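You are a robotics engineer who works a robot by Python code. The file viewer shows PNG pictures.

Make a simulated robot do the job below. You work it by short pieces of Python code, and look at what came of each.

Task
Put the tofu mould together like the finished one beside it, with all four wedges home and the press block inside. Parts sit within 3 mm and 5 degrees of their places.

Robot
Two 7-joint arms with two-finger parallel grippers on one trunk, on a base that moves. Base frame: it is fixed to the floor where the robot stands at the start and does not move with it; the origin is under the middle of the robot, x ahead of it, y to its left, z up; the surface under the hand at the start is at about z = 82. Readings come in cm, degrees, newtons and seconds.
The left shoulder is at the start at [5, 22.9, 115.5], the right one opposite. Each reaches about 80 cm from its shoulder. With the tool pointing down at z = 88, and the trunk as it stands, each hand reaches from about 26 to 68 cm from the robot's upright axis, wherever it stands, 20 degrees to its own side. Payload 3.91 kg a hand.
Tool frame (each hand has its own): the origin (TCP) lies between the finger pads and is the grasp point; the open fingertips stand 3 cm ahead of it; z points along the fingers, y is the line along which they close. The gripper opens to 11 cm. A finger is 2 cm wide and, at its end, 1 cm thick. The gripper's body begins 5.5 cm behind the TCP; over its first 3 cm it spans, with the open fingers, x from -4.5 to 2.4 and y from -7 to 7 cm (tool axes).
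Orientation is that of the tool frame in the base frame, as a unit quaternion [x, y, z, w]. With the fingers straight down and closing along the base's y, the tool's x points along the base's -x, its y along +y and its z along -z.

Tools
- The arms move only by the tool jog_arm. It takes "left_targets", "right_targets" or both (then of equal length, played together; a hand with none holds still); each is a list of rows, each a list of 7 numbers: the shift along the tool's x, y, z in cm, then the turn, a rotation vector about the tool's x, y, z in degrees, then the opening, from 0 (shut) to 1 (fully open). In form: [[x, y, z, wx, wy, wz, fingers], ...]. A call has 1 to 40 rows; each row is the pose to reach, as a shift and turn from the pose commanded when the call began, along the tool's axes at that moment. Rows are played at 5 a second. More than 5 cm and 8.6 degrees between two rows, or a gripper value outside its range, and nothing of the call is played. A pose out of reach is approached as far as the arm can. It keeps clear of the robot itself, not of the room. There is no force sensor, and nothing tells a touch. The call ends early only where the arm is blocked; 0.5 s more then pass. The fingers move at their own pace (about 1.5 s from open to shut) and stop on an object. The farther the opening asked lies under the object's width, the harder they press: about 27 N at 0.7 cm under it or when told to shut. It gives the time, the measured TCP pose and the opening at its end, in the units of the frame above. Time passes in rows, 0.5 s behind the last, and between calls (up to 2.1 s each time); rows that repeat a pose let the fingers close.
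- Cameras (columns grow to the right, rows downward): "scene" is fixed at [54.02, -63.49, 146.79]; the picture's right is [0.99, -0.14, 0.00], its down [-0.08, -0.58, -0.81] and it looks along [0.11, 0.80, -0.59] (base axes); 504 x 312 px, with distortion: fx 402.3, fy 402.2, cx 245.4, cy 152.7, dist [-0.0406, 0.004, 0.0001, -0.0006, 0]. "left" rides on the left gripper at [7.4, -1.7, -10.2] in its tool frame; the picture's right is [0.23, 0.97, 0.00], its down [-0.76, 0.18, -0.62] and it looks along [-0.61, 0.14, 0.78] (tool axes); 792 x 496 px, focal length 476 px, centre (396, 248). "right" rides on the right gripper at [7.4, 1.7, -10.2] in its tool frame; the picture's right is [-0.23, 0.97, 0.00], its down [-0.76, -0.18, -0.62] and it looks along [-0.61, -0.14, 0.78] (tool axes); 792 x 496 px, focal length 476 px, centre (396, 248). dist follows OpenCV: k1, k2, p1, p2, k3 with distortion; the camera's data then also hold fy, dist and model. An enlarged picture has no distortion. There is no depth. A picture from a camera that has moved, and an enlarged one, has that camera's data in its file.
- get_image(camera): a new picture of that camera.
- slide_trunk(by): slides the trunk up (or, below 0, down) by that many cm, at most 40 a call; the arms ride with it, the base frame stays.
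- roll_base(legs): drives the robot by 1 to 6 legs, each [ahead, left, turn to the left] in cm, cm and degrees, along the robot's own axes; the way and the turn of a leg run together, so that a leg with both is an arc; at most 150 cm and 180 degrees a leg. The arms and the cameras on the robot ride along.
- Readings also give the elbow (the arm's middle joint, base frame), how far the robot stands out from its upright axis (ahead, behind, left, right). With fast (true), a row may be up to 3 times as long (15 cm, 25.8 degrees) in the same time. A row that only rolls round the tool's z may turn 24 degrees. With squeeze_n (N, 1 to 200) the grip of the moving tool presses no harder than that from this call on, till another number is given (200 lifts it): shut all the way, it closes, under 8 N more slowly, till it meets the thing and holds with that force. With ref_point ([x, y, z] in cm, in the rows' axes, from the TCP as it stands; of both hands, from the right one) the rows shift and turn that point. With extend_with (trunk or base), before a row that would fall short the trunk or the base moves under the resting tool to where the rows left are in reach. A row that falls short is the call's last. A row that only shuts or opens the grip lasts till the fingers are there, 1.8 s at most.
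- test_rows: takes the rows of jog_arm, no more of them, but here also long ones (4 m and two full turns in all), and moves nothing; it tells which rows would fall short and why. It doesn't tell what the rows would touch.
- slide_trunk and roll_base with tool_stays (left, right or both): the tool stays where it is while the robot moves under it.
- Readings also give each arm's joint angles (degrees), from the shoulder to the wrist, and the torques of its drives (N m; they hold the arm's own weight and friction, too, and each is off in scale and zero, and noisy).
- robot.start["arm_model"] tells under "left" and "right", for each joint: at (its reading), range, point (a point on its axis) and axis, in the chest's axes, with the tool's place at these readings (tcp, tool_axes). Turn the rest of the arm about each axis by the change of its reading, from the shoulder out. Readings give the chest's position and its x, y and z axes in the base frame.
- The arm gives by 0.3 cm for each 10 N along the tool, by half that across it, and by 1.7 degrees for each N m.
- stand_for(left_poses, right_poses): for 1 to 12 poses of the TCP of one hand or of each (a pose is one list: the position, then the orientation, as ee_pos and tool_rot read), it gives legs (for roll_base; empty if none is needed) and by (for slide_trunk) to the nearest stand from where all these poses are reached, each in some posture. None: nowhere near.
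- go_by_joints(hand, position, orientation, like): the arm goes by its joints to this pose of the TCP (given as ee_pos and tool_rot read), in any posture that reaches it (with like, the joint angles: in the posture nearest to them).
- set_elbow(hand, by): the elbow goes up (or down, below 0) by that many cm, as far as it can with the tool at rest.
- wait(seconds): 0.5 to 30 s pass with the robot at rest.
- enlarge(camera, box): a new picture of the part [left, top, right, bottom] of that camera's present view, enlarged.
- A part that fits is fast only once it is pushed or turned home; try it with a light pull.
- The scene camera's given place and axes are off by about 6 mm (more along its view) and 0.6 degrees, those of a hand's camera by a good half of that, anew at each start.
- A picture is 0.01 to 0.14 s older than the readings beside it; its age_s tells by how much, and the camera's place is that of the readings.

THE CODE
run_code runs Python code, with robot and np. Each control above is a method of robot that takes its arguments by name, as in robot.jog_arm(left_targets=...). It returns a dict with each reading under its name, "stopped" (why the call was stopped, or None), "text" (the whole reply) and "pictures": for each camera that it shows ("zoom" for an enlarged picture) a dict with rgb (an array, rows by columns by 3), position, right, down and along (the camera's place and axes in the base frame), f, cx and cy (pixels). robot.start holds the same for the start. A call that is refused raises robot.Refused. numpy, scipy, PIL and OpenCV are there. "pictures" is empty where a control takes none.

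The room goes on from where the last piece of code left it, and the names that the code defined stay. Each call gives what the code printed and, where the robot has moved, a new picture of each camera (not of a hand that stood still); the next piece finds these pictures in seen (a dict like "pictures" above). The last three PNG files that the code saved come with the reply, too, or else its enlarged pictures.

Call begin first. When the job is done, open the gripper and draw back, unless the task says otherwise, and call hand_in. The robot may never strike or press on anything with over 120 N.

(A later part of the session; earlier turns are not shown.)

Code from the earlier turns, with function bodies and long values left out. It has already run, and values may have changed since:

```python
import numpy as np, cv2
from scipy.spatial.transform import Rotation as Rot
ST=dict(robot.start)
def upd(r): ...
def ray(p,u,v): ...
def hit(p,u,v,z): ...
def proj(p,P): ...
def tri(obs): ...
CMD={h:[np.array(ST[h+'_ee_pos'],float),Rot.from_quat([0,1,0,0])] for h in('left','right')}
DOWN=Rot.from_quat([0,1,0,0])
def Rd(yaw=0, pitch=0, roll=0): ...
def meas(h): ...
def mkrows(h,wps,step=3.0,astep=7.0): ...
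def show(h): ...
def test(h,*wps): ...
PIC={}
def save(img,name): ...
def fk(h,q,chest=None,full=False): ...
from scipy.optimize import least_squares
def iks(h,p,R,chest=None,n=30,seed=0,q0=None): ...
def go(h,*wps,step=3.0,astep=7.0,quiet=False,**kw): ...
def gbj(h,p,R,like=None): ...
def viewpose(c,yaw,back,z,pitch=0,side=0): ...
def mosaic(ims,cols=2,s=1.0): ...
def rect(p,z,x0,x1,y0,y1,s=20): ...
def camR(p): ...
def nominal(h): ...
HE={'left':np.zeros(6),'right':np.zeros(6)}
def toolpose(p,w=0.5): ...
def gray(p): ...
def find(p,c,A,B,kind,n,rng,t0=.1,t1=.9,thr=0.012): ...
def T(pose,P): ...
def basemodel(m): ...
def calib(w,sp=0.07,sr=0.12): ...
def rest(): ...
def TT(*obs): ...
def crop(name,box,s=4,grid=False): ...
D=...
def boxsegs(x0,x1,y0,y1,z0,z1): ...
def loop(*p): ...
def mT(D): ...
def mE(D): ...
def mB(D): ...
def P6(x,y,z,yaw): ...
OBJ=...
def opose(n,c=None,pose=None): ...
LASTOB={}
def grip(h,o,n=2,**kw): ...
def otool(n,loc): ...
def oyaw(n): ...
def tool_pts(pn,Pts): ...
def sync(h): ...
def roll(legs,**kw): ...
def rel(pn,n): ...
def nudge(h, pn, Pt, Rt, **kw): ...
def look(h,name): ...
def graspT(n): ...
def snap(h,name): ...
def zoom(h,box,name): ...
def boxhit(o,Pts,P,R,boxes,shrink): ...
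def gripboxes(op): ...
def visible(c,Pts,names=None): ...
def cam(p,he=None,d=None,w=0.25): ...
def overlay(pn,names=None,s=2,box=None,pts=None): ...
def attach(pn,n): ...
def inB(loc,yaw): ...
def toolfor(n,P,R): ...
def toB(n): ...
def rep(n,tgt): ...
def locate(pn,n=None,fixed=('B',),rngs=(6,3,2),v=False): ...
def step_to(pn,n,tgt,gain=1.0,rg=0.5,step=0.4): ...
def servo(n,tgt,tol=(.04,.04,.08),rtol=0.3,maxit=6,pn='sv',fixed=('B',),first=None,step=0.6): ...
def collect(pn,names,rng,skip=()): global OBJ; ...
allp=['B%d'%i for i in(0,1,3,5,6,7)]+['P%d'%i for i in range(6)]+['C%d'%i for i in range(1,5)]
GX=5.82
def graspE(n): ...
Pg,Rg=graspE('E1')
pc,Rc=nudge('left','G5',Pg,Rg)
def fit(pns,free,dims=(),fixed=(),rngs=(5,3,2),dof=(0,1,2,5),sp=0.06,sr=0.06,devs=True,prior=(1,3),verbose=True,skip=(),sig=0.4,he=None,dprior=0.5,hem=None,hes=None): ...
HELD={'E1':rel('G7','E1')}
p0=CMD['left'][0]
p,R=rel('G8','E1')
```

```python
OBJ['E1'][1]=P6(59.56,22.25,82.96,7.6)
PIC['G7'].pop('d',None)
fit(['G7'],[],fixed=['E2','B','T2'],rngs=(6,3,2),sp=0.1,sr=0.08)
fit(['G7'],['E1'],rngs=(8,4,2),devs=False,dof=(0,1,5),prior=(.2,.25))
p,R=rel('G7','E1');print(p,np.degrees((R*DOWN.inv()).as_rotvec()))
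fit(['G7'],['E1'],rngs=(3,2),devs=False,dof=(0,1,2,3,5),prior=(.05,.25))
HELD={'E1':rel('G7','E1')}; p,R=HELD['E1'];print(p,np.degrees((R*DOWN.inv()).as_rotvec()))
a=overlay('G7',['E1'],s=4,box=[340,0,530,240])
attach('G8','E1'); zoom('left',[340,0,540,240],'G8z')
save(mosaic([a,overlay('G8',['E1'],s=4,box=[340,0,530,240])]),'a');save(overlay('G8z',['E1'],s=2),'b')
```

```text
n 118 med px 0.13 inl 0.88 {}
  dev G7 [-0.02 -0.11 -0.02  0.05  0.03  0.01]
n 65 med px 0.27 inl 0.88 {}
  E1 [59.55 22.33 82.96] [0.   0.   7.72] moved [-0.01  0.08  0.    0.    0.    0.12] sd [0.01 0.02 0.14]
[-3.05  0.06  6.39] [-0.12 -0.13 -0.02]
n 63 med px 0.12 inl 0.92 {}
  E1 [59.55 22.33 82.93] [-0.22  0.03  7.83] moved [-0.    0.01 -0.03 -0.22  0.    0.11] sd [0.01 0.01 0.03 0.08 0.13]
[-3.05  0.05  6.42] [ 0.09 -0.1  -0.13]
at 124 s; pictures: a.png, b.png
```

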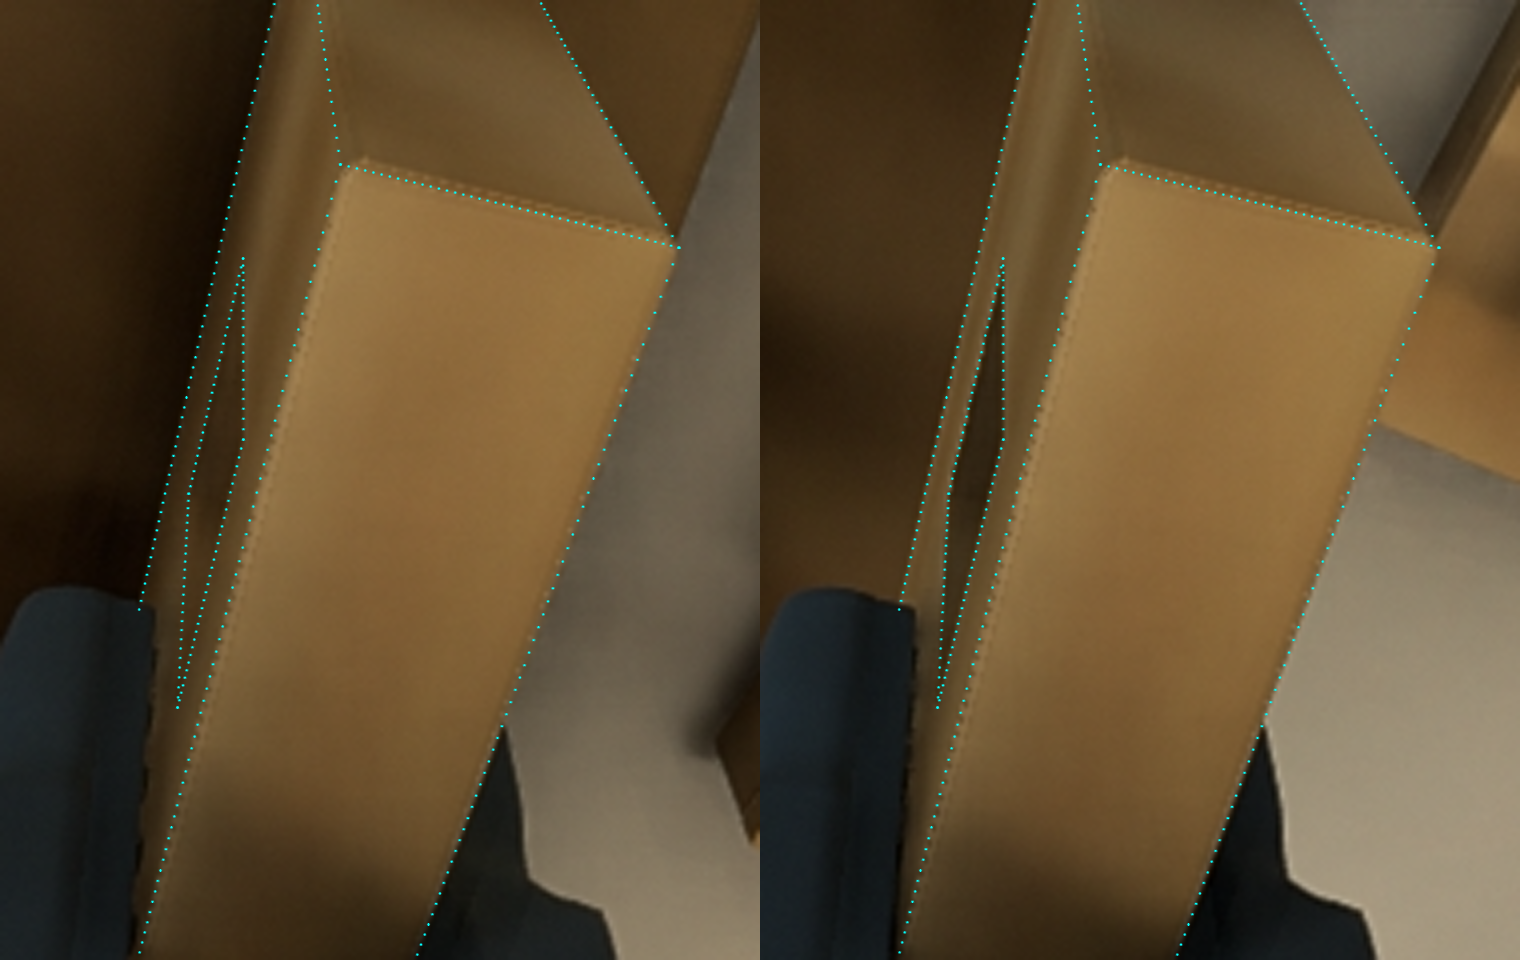

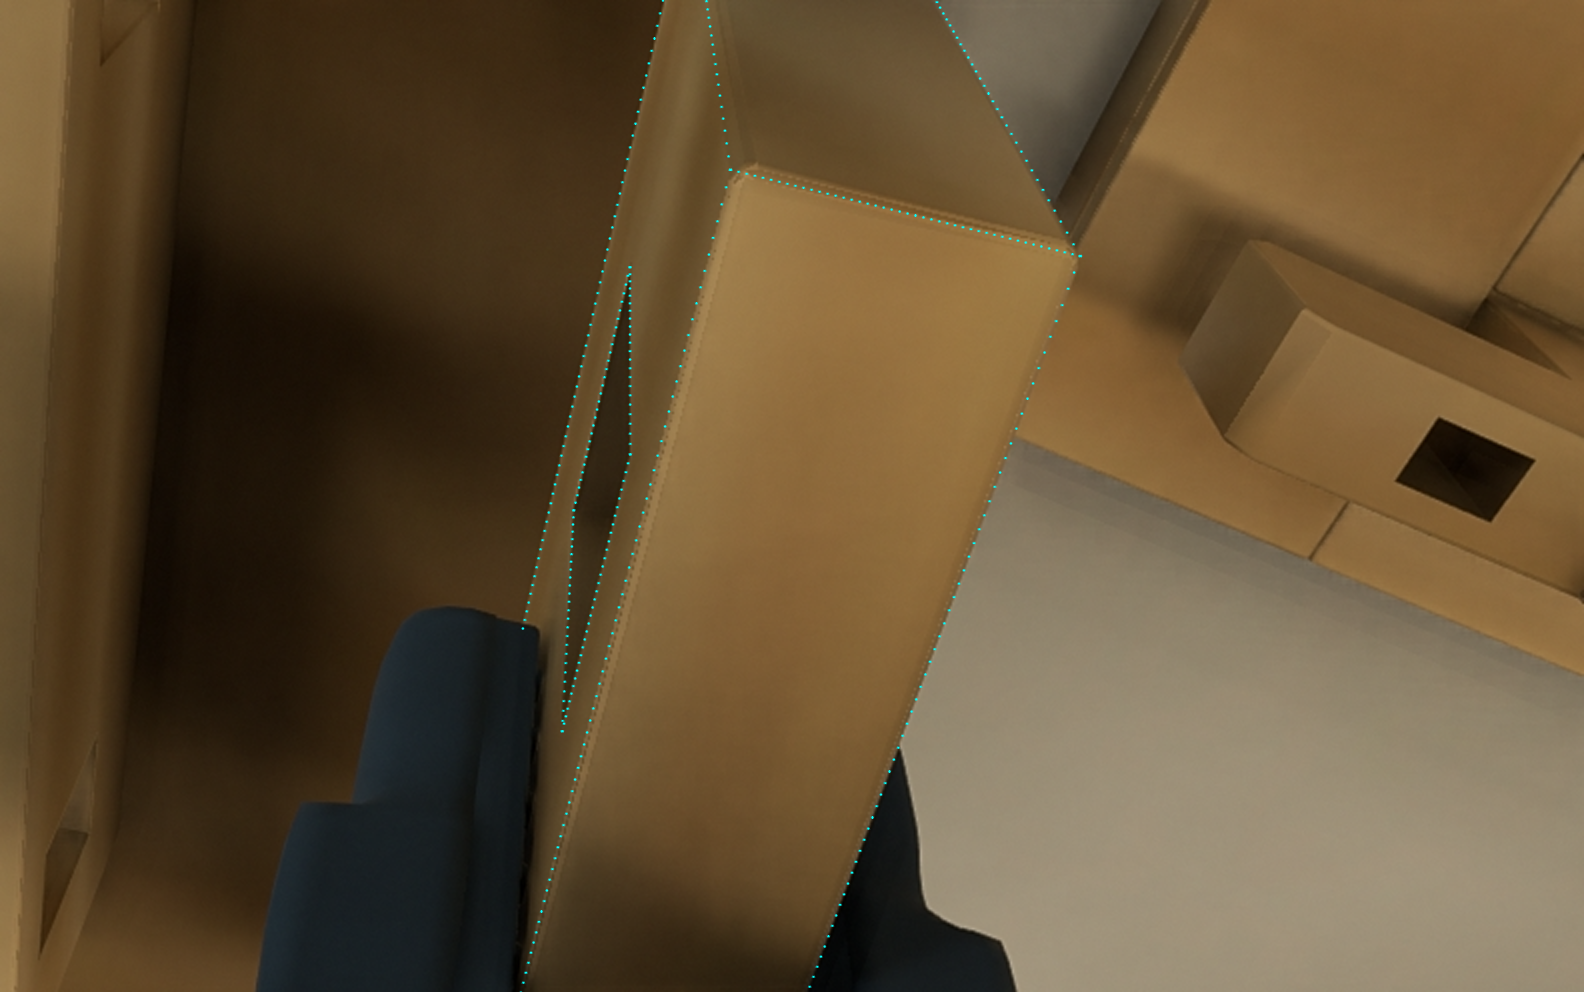

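```python
Pt,Rt=toolfor('E1',*inB([0,13.3,0.8],0)); print(Pt)
go('left',([Pt[0],Pt[1],100.9],Rt),step=2.5,astep=5)
look('left','I0'); locate('I0','E1',fixed=('B','T1','T2'),v=True); rep('E1',[0,13.3,.8,0])
step_to('I0','E1',[0,13.3,.8,0],step=1.3)
look('left','I1'); locate('I1','E1',fixed=('B','T1','T2'),v=True); rep('E1',[0,13.3,.8,0])
save(overlay('I1',s=2),'a')
zoom('scene',[130,62,230,124],'S3'); save(crop('S3',[0,0,504,312],2),'b')
```

```text
[45.54 53.09 90.94]
left t 127.6 pos [ 45.45  53.09 100.97] err [-0.09 -0.    0.07] rot err [0.02 0.01 0.21] open 1.56 elb [15.53, 53.99, 117.62] J [74.9, 92.5, -70.8, 98.1, 91.2, -94.1, 4.2] chest 117.32
n 155 med px 0.08 inl 0.98 {}
  dev I0 [0.05 0.07 0.03 0.02 0.07 0.01]
E1 in base [-0.05 13.21 10.79] err [-0.05 -0.09  9.99] rot [-0.03  0.17  0.05]
n 143 med px 0.15 inl 0.83 {}
  dev I1 [0.05 0.09 0.05 0.05 0.09 0.07]
E1 in base [ 0.07 13.41  0.86] err [0.07 0.11 0.06] rot [0.03 0.13 0.17]
at 131 s; pictures: scene, left, a.png, b.png
```

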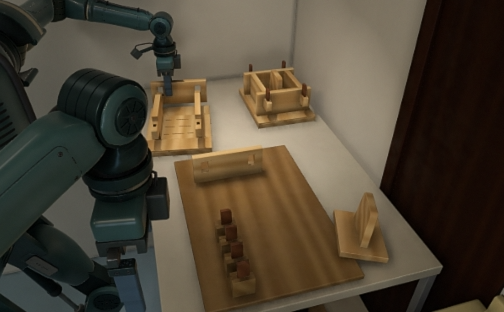

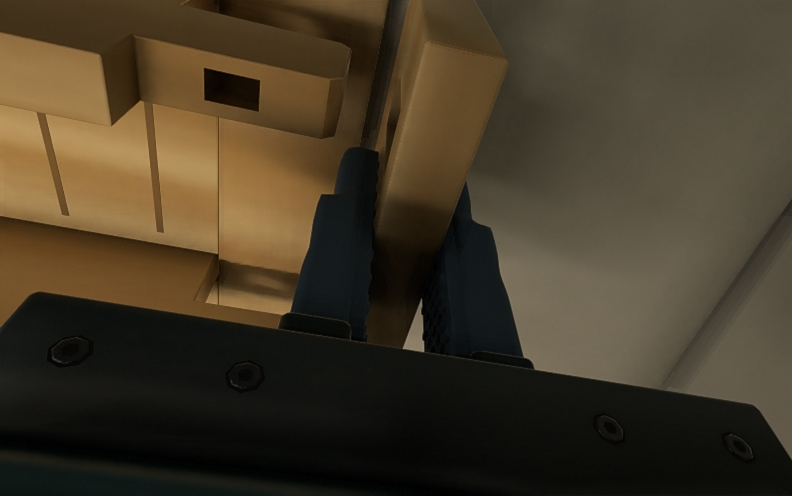

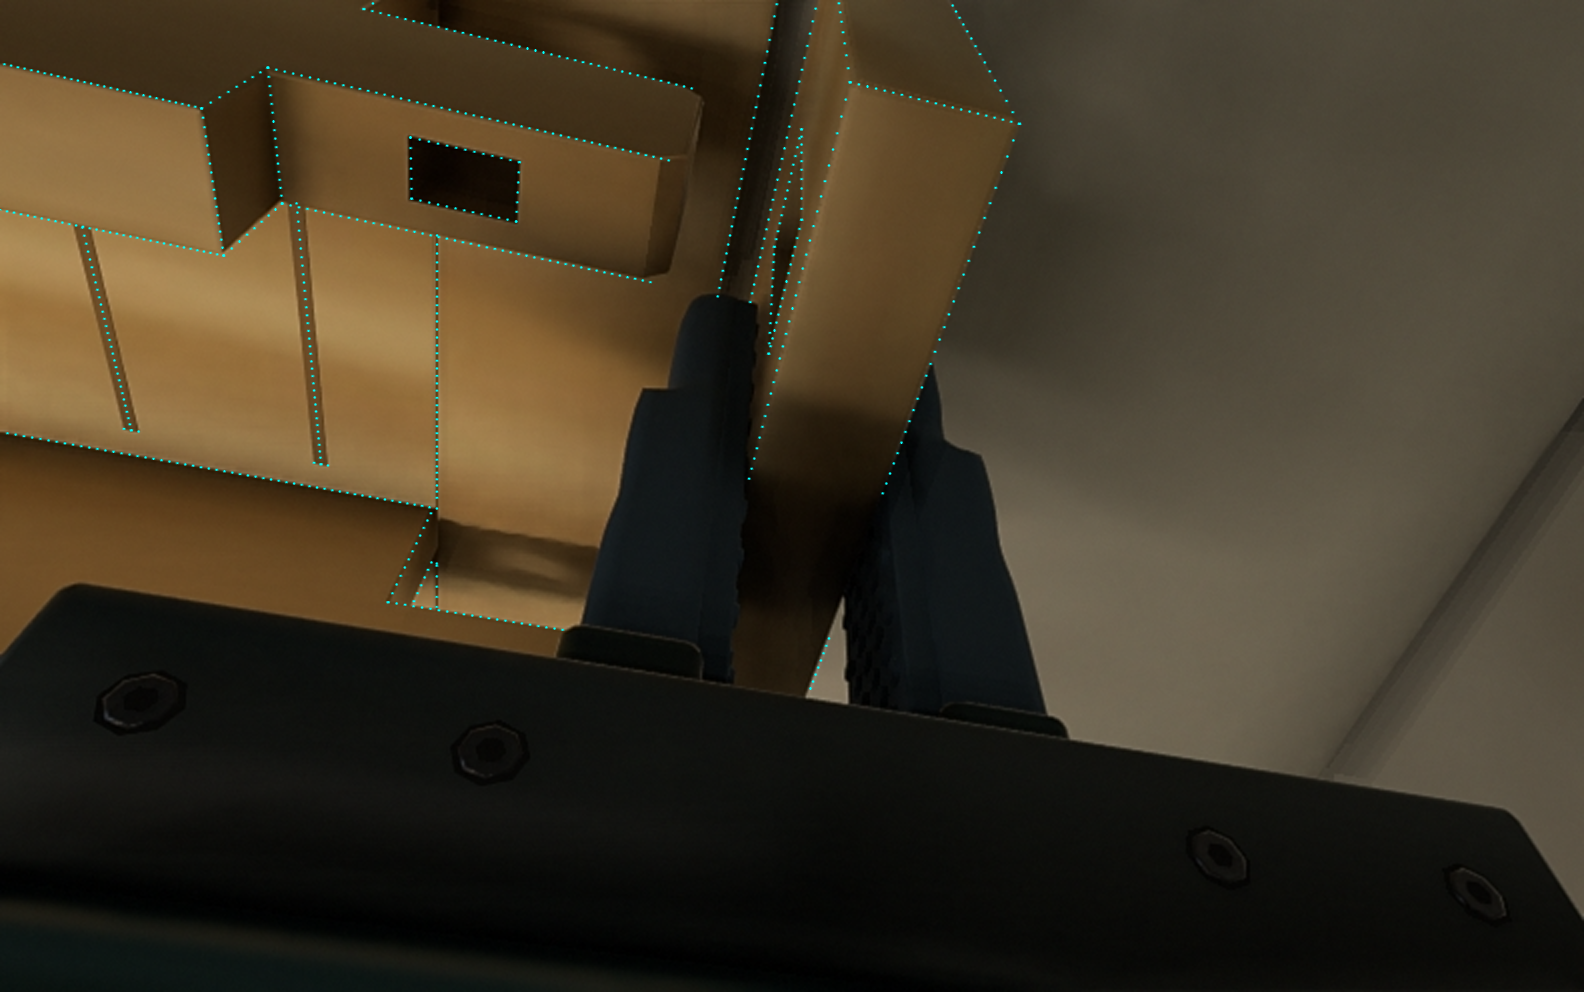

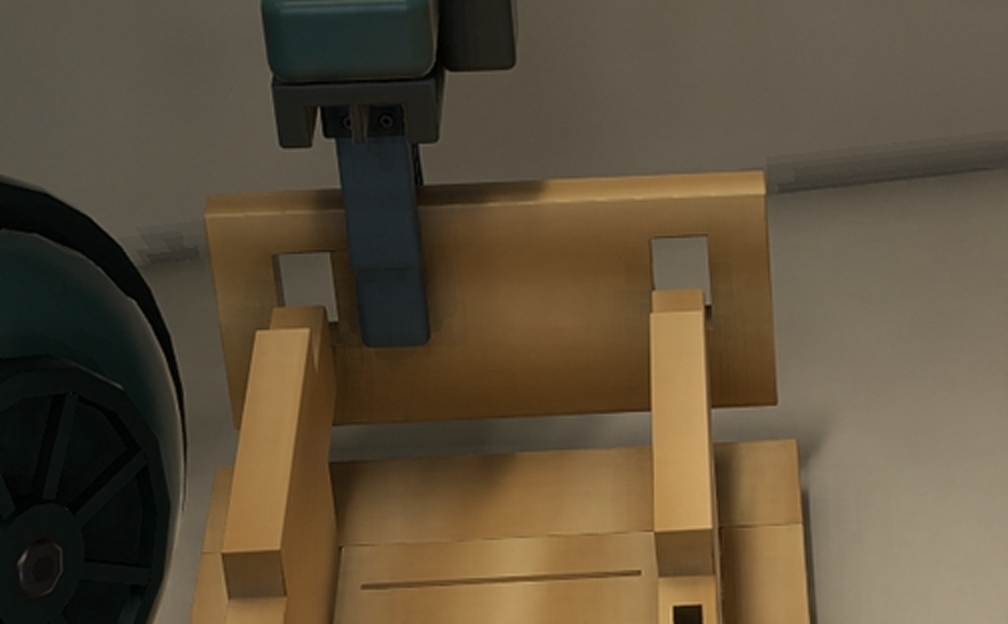

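```python
FX=('B','T1','T2')
servo('E1',[0.02,12.4,.35,0],first='I1',fixed=FX,maxit=1)
ok=servo('E1',[0.02,12.35,.09,0],first='sv',fixed=FX,tol=(.04,.1,.04),rtol=.3)
PIC['I2']=PIC['sv']
zoom('scene',[140,70,224,122],'S4')
# place the scene camera from the base and the two walls, then fit the held wall
c=cam(PIC['S4']); print(proj(c,otool('T2',[-6.5,0,7.9])),proj(c,otool('T1',[-6.5,0,7.9])),proj(c,otool('B',[9.2,12,0])))
save(overlay('S4',s=3),'a')
zoom('left',[280,0,520,200],'I2z');PIC['I2z']['d']=PIC['I2']['d'];save(overlay('I2z',s=2),'b')
```

```text
E1 in base [-0.05 12.4   0.35] err [-0.07  0.   -0.  ] rot [0.06 0.15 0.1 ]
E1 in base [ 0.04 12.4   0.13] err [0.02 0.05 0.04] rot [0.07 0.16 0.09]
[[344.03 253.09]] [[ 87.11 267.35]] [[411.4  197.42]]
at 133 s; pictures: scene, left, a.png, b.png
```

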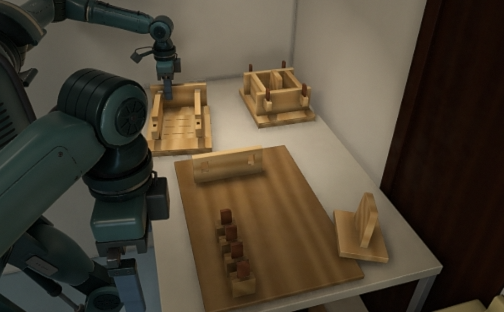

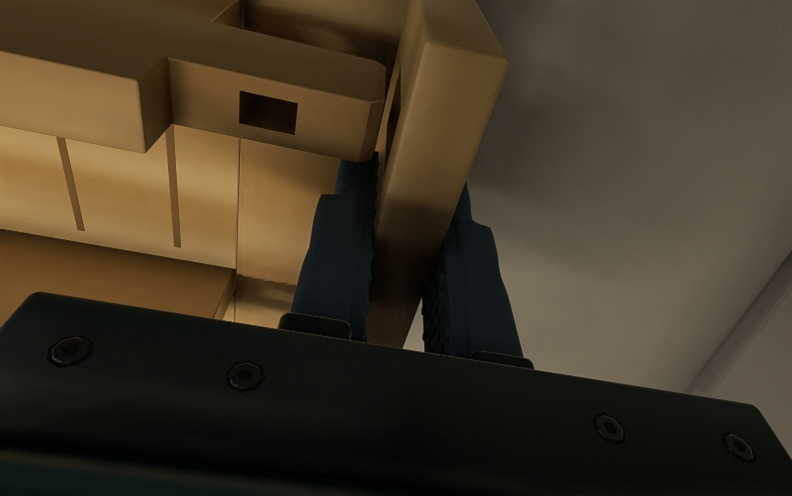

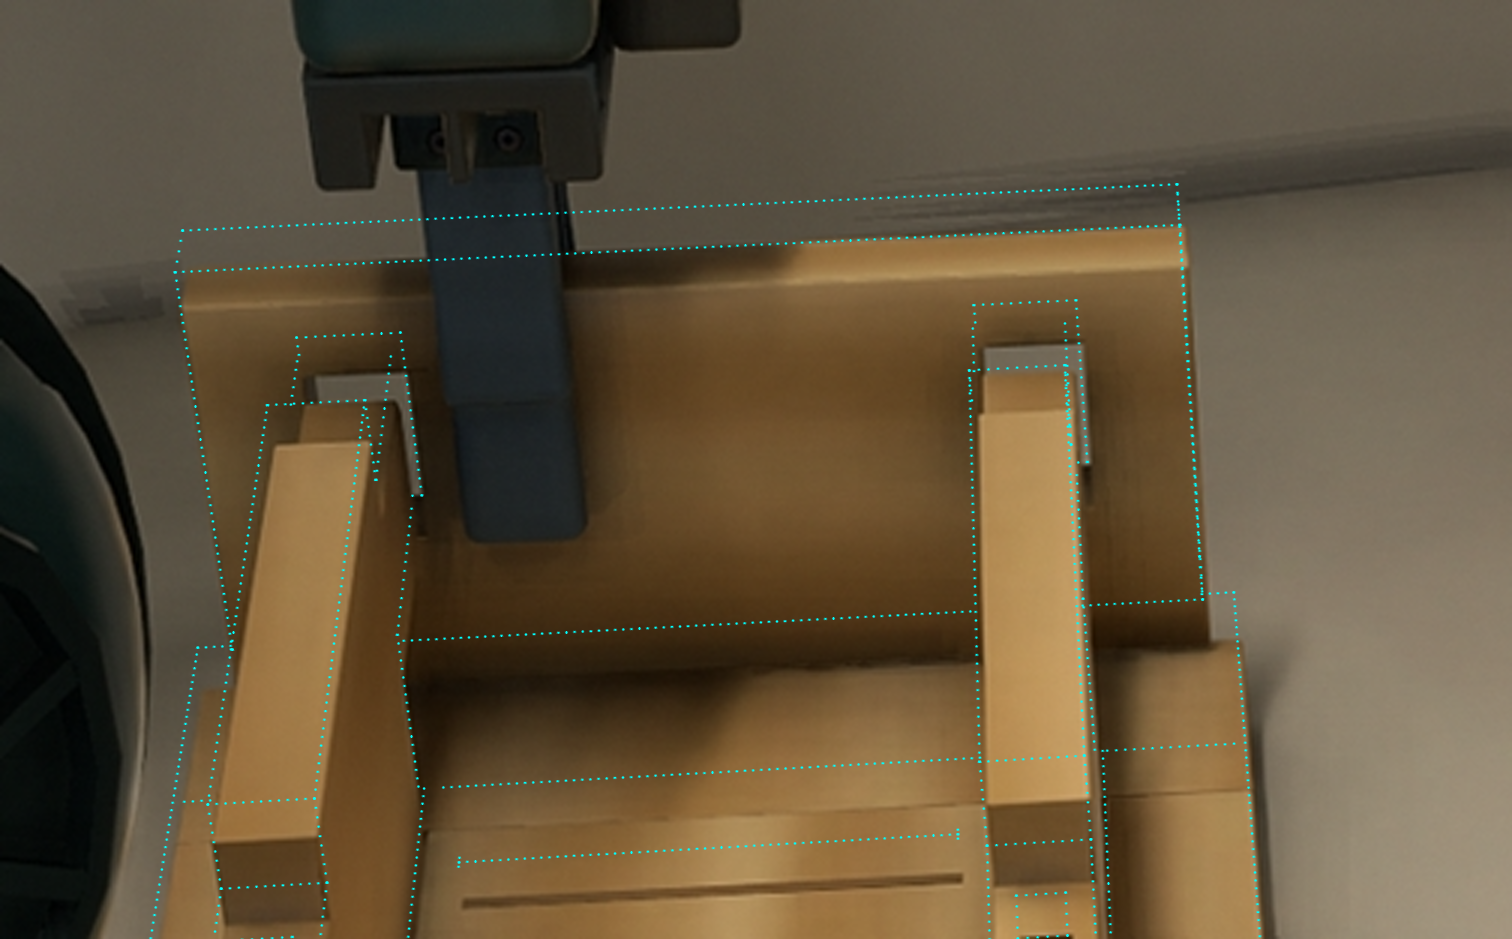

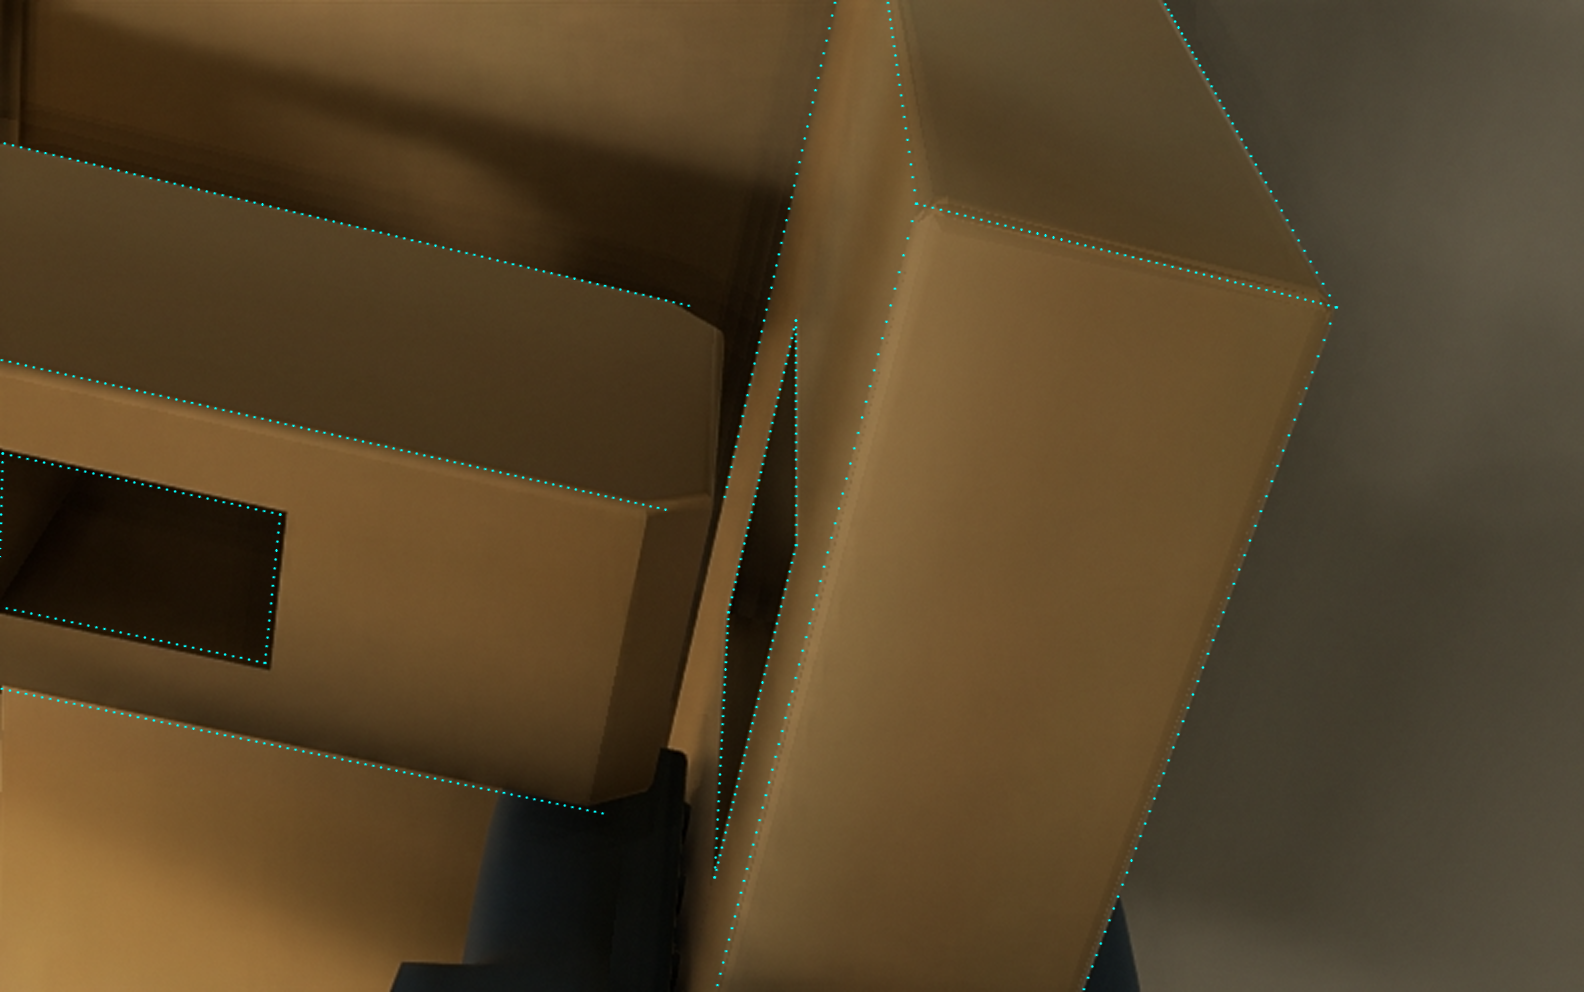

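```python
c=cam(PIC['S4'])
HE['scene']=np.r_[0,0,0,np.degrees(c['right']*(15/c['f'])-c['down']*(2/c['f']))]
print(proj(cam(PIC['S4']),otool('B',[9.2,12,0])))
def occ(pn,lp): 
    c=cam(PIC[lp]); PIC[pn]['occ']=[(c['P'],c['R'],PIC[lp]['op'])]
occ('S4','I2')
fit(['S4'],[],fixed=FX,rngs=(6,3,2),he='scene',sig=0.2)
fit(['S4'],['E1'],rngs=(4,2),dof=(0,2,4),sig=0.2); rep('E1',[0.02,12.35,.09,0])
save(overlay('S4',s=3),'a')
```

```text
[[413.58 212.66]]
n 199 med px 0.08 inl 0.94 {}
  HE [-0.11  0.21 -0.47  0.49 -0.3   0.14] sd [0.08 0.1  0.14 0.07 0.06 0.04]
n 97 med px 0.13 inl 0.96 {}
  E1 [48.59 52.18 83.88] [ 0.07  0.12 -1.36] moved [-0.    0.    0.05  0.   -0.03  0.  ] sd [0.01 0.01 0.09]
E1 in base [ 0.04 12.4   0.17] err [0.02 0.05 0.08] rot [0.07 0.12 0.09]
at 133 s; pictures: a.png
```

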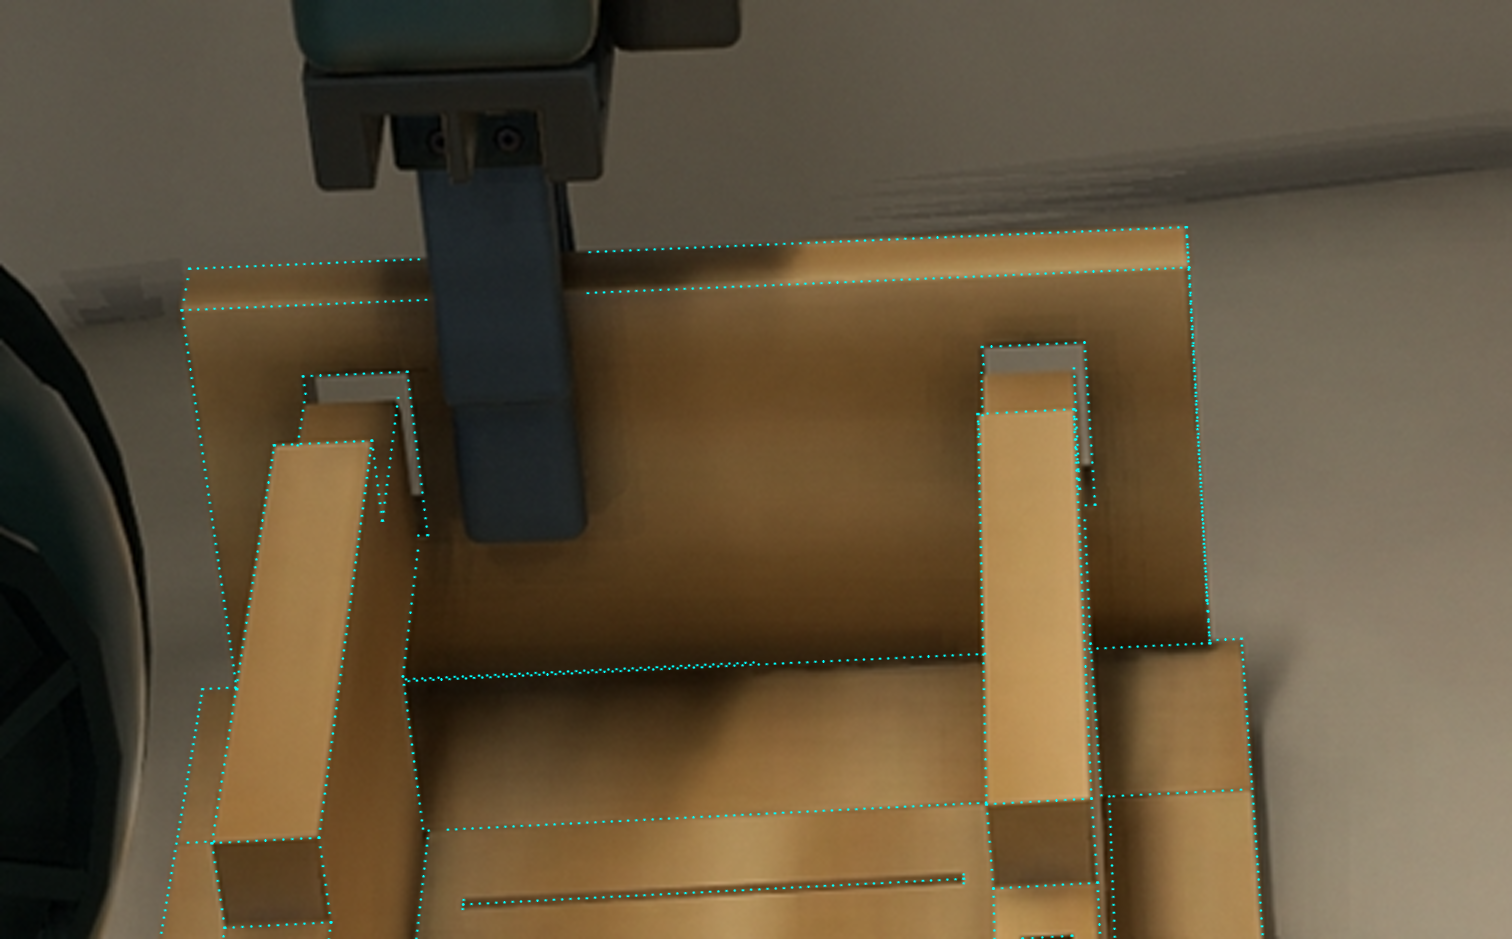

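```python
for n in('T1','T2'):
    P,R=OBJ['B'][1]; print(n,[R.inv().apply(otool(n,[s*11.3,0,4.95])-P) for s in(1,-1)])
locate('I2','E1',fixed=FX)
ok=servo('E1',[-0.04,12.25,.06,0],first='I2',fixed=FX,tol=(.03,.1,.04),rtol=.3)
def slide(n,dy,dx=0,dz=0,step=0.25):
    go('left',(CMD['left'][0]+OBJ['B'][1][1].apply([dx,dy,dz]),),step=step,quiet=True)
def scenecheck(n,box,name,lp='sv',fixed=None):
    zoom('scene',box,name); occ(name,lp)
    keep={k:OBJ[k][1] for k in OBJ}
    fit([name],list(fixed or FX),rngs=(4,2),dof=(0,1),sig=0.2,prior=(.2,.2),verbose=False)
    print('scene: moved',{k:(OBJ[k][1][0]-keep[k][0]).round(2).tolist() for k in (fixed or FX)})
    im=overlay(name,s=2)
    for k in keep: OBJ[k][1]=keep[k]
    return im
if ok:
    slide('E1',-0.6); look('left','sv'); locate('sv','E1',fixed=FX,v=True); rep('E1',[-0.04,11.65,.06,0]); print(ST['left_joint torques'])
    save(scenecheck('E1',[140,70,224,122],'S5'),'a')
```

```text
T1 [array([-5.81, 11.28,  4.55]), array([ -5.78, -11.32,   4.49])]
T2 [array([ 5.76, 11.26,  4.54]), array([  5.87, -11.34,   4.51])]
E1 in base [-0.03 12.21  0.05] err [ 0.01 -0.04 -0.01] rot [ 0.01 -0.04 -0.18]
n 144 med px 0.3 inl 0.76 {}
  dev sv [ 0.08  0.1   0.04  0.09  0.17 -0.07]
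E1 in base [-0.06 11.64  0.02] err [-0.02 -0.01 -0.04] rot [ 0.04  0.05 -0.37]
[7.18, 5.34, 6.34, 0.42, 0.03, 0.05, -0.01]
scene: moved {'B': [-0.0, 0.0, 0.0], 'T1': [-0.03, -0.0, 0.0], 'T2': [-0.0, -0.0, 0.0]}
at 136 s; pictures: scene, left, a.png
```

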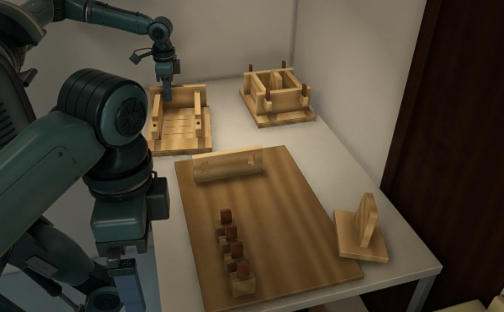

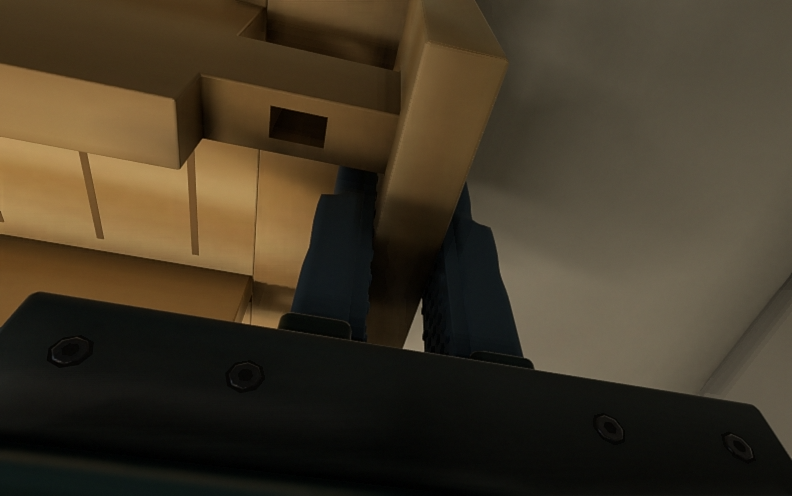

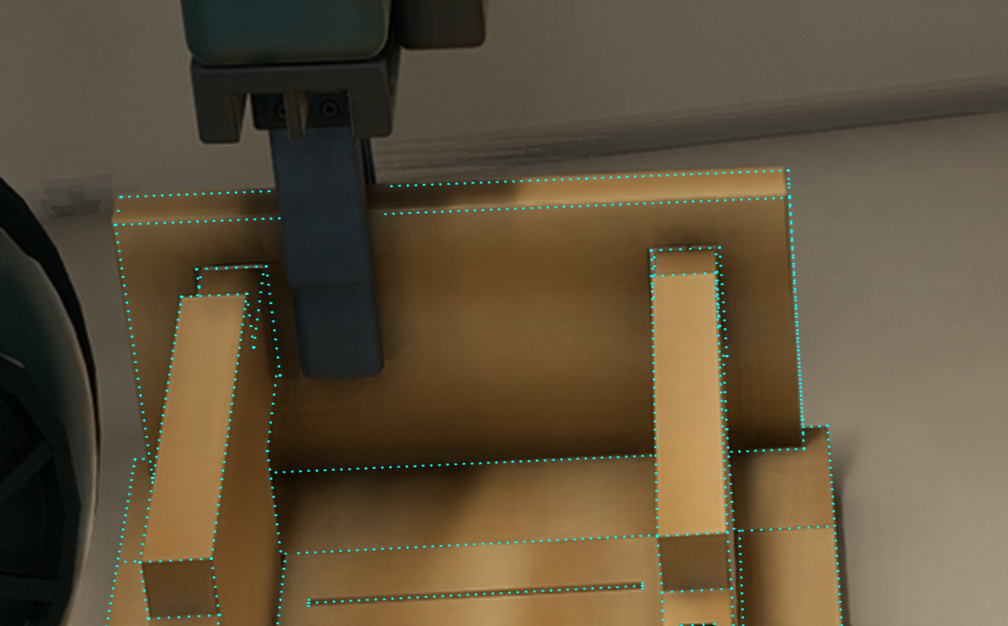

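```python
for y in (10.3,8.9,7.6):
    step_to('sv','E1',[-0.01,y,.04,0],step=0.35,rg=0.4)
    look('left','sv'); locate('sv','E1',fixed=FX); rep('E1',[-0.01,y,.04,0]); print(ST['left_joint torques'],PIC['sv']['d'])
    im=scenecheck('E1',[140,70,224,122],'S5')
    if abs(toB('E1')[0][1]-y)>0.2: break
save(im,'a')
```

```text
E1 in base [-0.   10.36  0.03] err [ 0.01  0.06 -0.01] rot [-0.06 -0.01 -0.33]
[7.45, 5.78, 6.67, 0.29, -0.04, 0.04, -0.02] [ 0.04  0.05 -0.02  0.01  0.13 -0.17]
scene: moved {'B': [0.0, 0.0, 0.0], 'T1': [-0.02, 0.0, 0.0], 'T2': [-0.01, 0.02, 0.0]}
E1 in base [0.07 8.8  0.07] err [ 0.08 -0.1   0.03] rot [-0.01 -0.2   0.17]
[7.11, 4.88, 6.15, 0.93, 0.05, 0.21, 0.0] [-0.04  0.01  0.01  0.01  0.14 -0.07]
scene: moved {'B': [-0.0, 0.01, 0.0], 'T1': [-0.02, -0.01, 0.0], 'T2': [-0.0, 0.01, 0.0]}
E1 in base [-0.06  7.65  0.05] err [-0.05  0.05  0.01] rot [ 0.07  0.   -0.03]
[7.23, 5.36, 6.25, 0.72, 0.06, 0.02, 0.0] [ 0.06  0.11 -0.02  0.13  0.22 -0.16]
scene: moved {'B': [-0.0, 0.02, 0.0], 'T1': [-0.05, -0.02, 0.0], 'T2': [-0.03, 0.01, 0.0]}
at 141 s; pictures: scene, left, a.png
```

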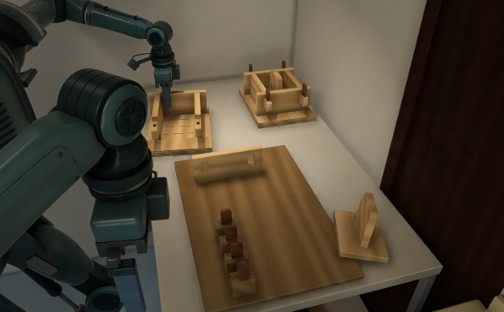

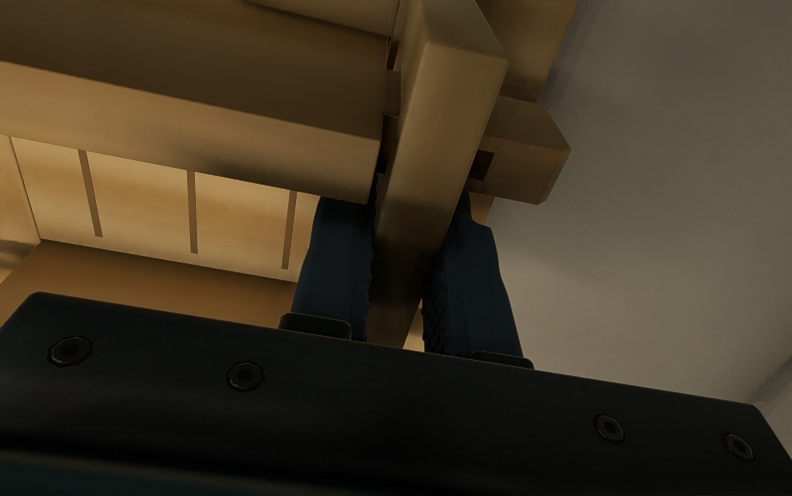

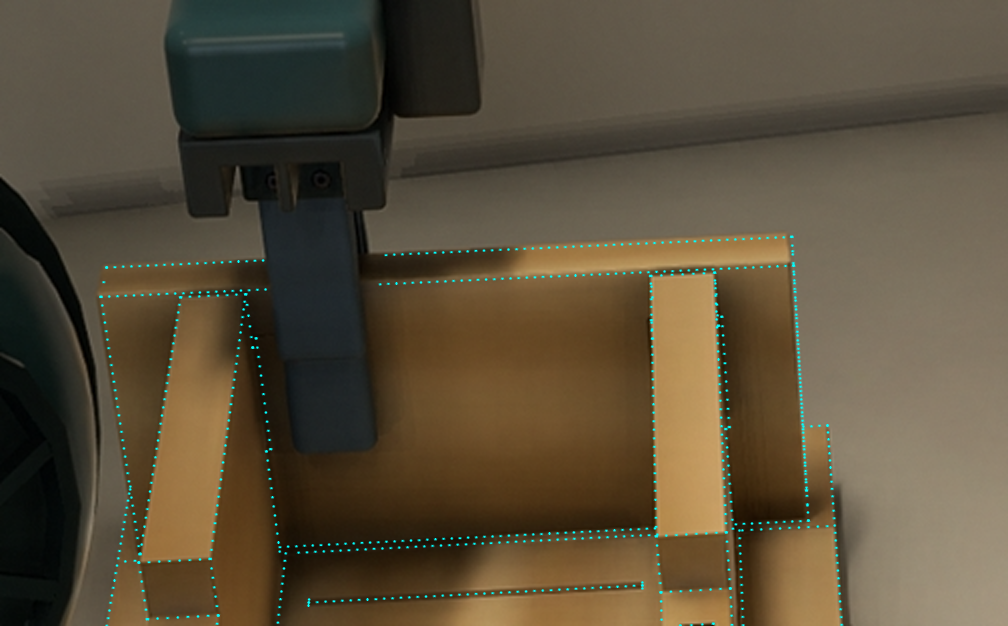

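```python
step_to('sv','E1',[-0.02,7.29,.02,0],step=0.15,rg=0.4)
look('left','sv'); locate('sv','E1',fixed=FX); rep('E1',[-0.02,7.29,.0,0]); print(ST['left_joint torques'],PIC['sv']['d'])
im=scenecheck('E1',[140,70,224,122],'S5'); save(im,'a')
zoom('left',[320,0,600,230],'I3z');
```

```text
E1 in base [-0.03  7.29  0.05] err [-0.01  0.    0.05] rot [ 0.05 -0.02  0.1 ]
[7.35, 3.92, 6.35, 1.69, 0.25, 0.28, -0.01] [ 0.09  0.04  0.09  0.13  0.16 -0.09]
scene: moved {'B': [-0.0, 0.01, 0.0], 'T1': [-0.03, -0.07, 0.0], 'T2': [-0.01, -0.0, 0.0]}
at 142 s; pictures: scene, left, a.png
```

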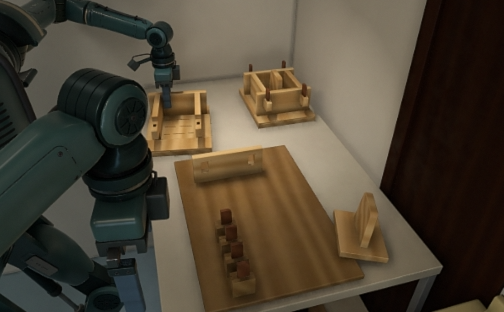

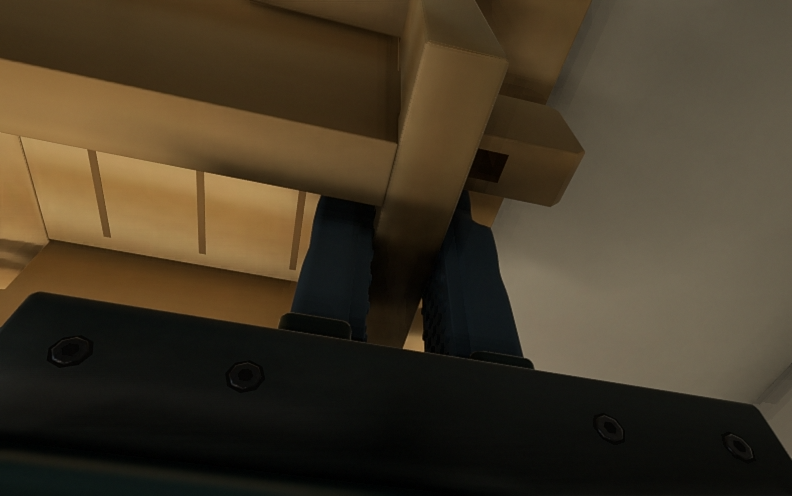

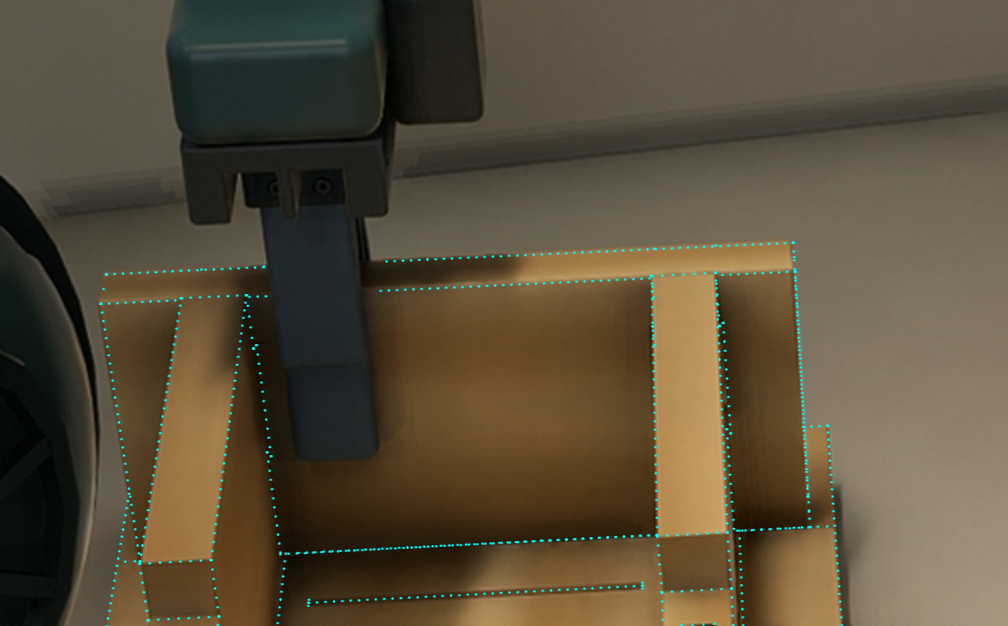

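```python
slide('E1',0.0,dz=-0.05)
grip('left',0.18,1,quiet=True);grip('left',0.38,2,quiet=True)
p0=CMD['left'][0]
go('left',(p0+[0,0,6],None,None,1.5),(p0+[0,0,10],None,None,2.5),([40,40,104],Rd(0,-3),1.0)); look('left','C5')
go('left',([43,31,103],Rd(45))); look('left','C6')
go('left',([47,28,102],Rd(88))); look('left','C7')
fit(['C5','C6','C7'],['T1','T2','E1'],fixed=['B'],rngs=(4,2),sp=0.12,sr=0.1,dof=range(6),prior=(.1,.5)); rep('T1',[-GX,0,-.45,90]);rep('T2',[GX,0,-.45,90]);rep('E1',[0,7.3,0,0])
for n in('T1','T2'):
    P,R=OBJ['B'][1]; print(n,[R.inv().apply(otool(n,[s*11.3,0,4.95])-P) for s in(1,-1)])
save(mosaic([overlay(n,s=1) for n in ['C5','C6','C7']]),'a')
Pg,Rg=graspE('E2')
go('left',(Pg+[-2,0,11],Rg,0.36))
look('left','G9'); fit(['G9'],[],fixed=['E2'],rngs=(6,3,2),sp=0.1,sr=0.08)
```

```text
left t 146.8 pos [ 39.95  40.07 104.14] err [-0.05  0.07  0.14] rot err [ 0.   -0.25  0.11] open 11.01 elb [14.46, 54.02, 118.53] J [73.6, 94.1, -62.2, 125.0, 99.0, -101.1, 32.1] chest 117.32
left t 149.3 pos [ 42.99  30.84 103.17] err [-0.01 -0.16  0.17] rot err [0.11 0.04 0.03] open 11.01 elb [23.35, 52.71, 116.16] J [71.8, 77.1, -60.7, 129.7, 94.3, -101.4, 96.8] chest 117.91
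left t 151.6 pos [ 46.93  28.06 102.12] err [-0.07  0.06  0.12] rot err [-0.08  0.08  0.06] open 11.01 elb [28.47, 50.67, 114.53] J [71.5, 66.5, -62.0, 123.0, 89.8, -103.1, 142.6] chest 117.91
n 908 med px 0.14 inl 0.93 {}
  T1 [42.45 39.86 83.25] [-0.12  0.14 88.74] moved [-0.   -0.04 -0.03 -0.29 -0.12  0.09] sd [0.01 0.01 0.02 0.13 0.14 0.05]
  T2 [54.08 39.58 83.24] [-0.22  0.08 88.84] moved [ 0.01 -0.   -0.04 -0.17 -0.08 -0.  ] sd [0.01 0.01 0.02 0.11 0.16 0.07]
  E1 [48.36 47.06 83.76] [ 0.   -0.09 -1.43] moved [-0.03 -0.    0.   -0.05 -0.07 -0.08] sd [0.01 0.01 0.02 0.12 0.14 0.09]
  dev C5 [-0.01  0.01 -0.03 -0.    0.03 -0.02]
  dev C6 [-0.01  0.03  0.01 -0.03  0.04 -0.02]
  dev C7 [ 0.01  0.02  0.1  -0.03 -0.01 -0.05]
T1 in base [-5.79 -0.06 -0.46] err [ 0.03 -0.06 -0.01] rot [-0.14 -0.12  0.19]
T2 in base [ 5.85 -0.05 -0.46] err [ 0.03 -0.05 -0.01] rot [-0.08 -0.22  0.29]
E1 in base [-0.06  7.29  0.05] err [-0.06 -0.01  0.05] rot [ 0.   -0.09  0.02]
T1 [array([-5.83, 11.25,  4.46]), array([ -5.76, -11.35,   4.52])]
T2 [array([ 5.77, 11.26,  4.47]), array([  5.88, -11.34,   4.5 ])]
left t 154.9 pos [ 55.58  15.22 100.31] err [ 0.13 -0.    0.24] rot err [ 0.01 -0.11 -0.07] open 3.99 elb [40.23, 40.33, 112.5] J [76.1, 37.1, -69.9, 102.4, 81.4, -103.4, 69.4] chest 118.09
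n 96 med px 0.25 inl 0.77 {}
  dev G9 [ 0.14 -0.05  0.02  0.07  0.01 -0.  ]
at 155 s; pictures: scene, left, a.png
```

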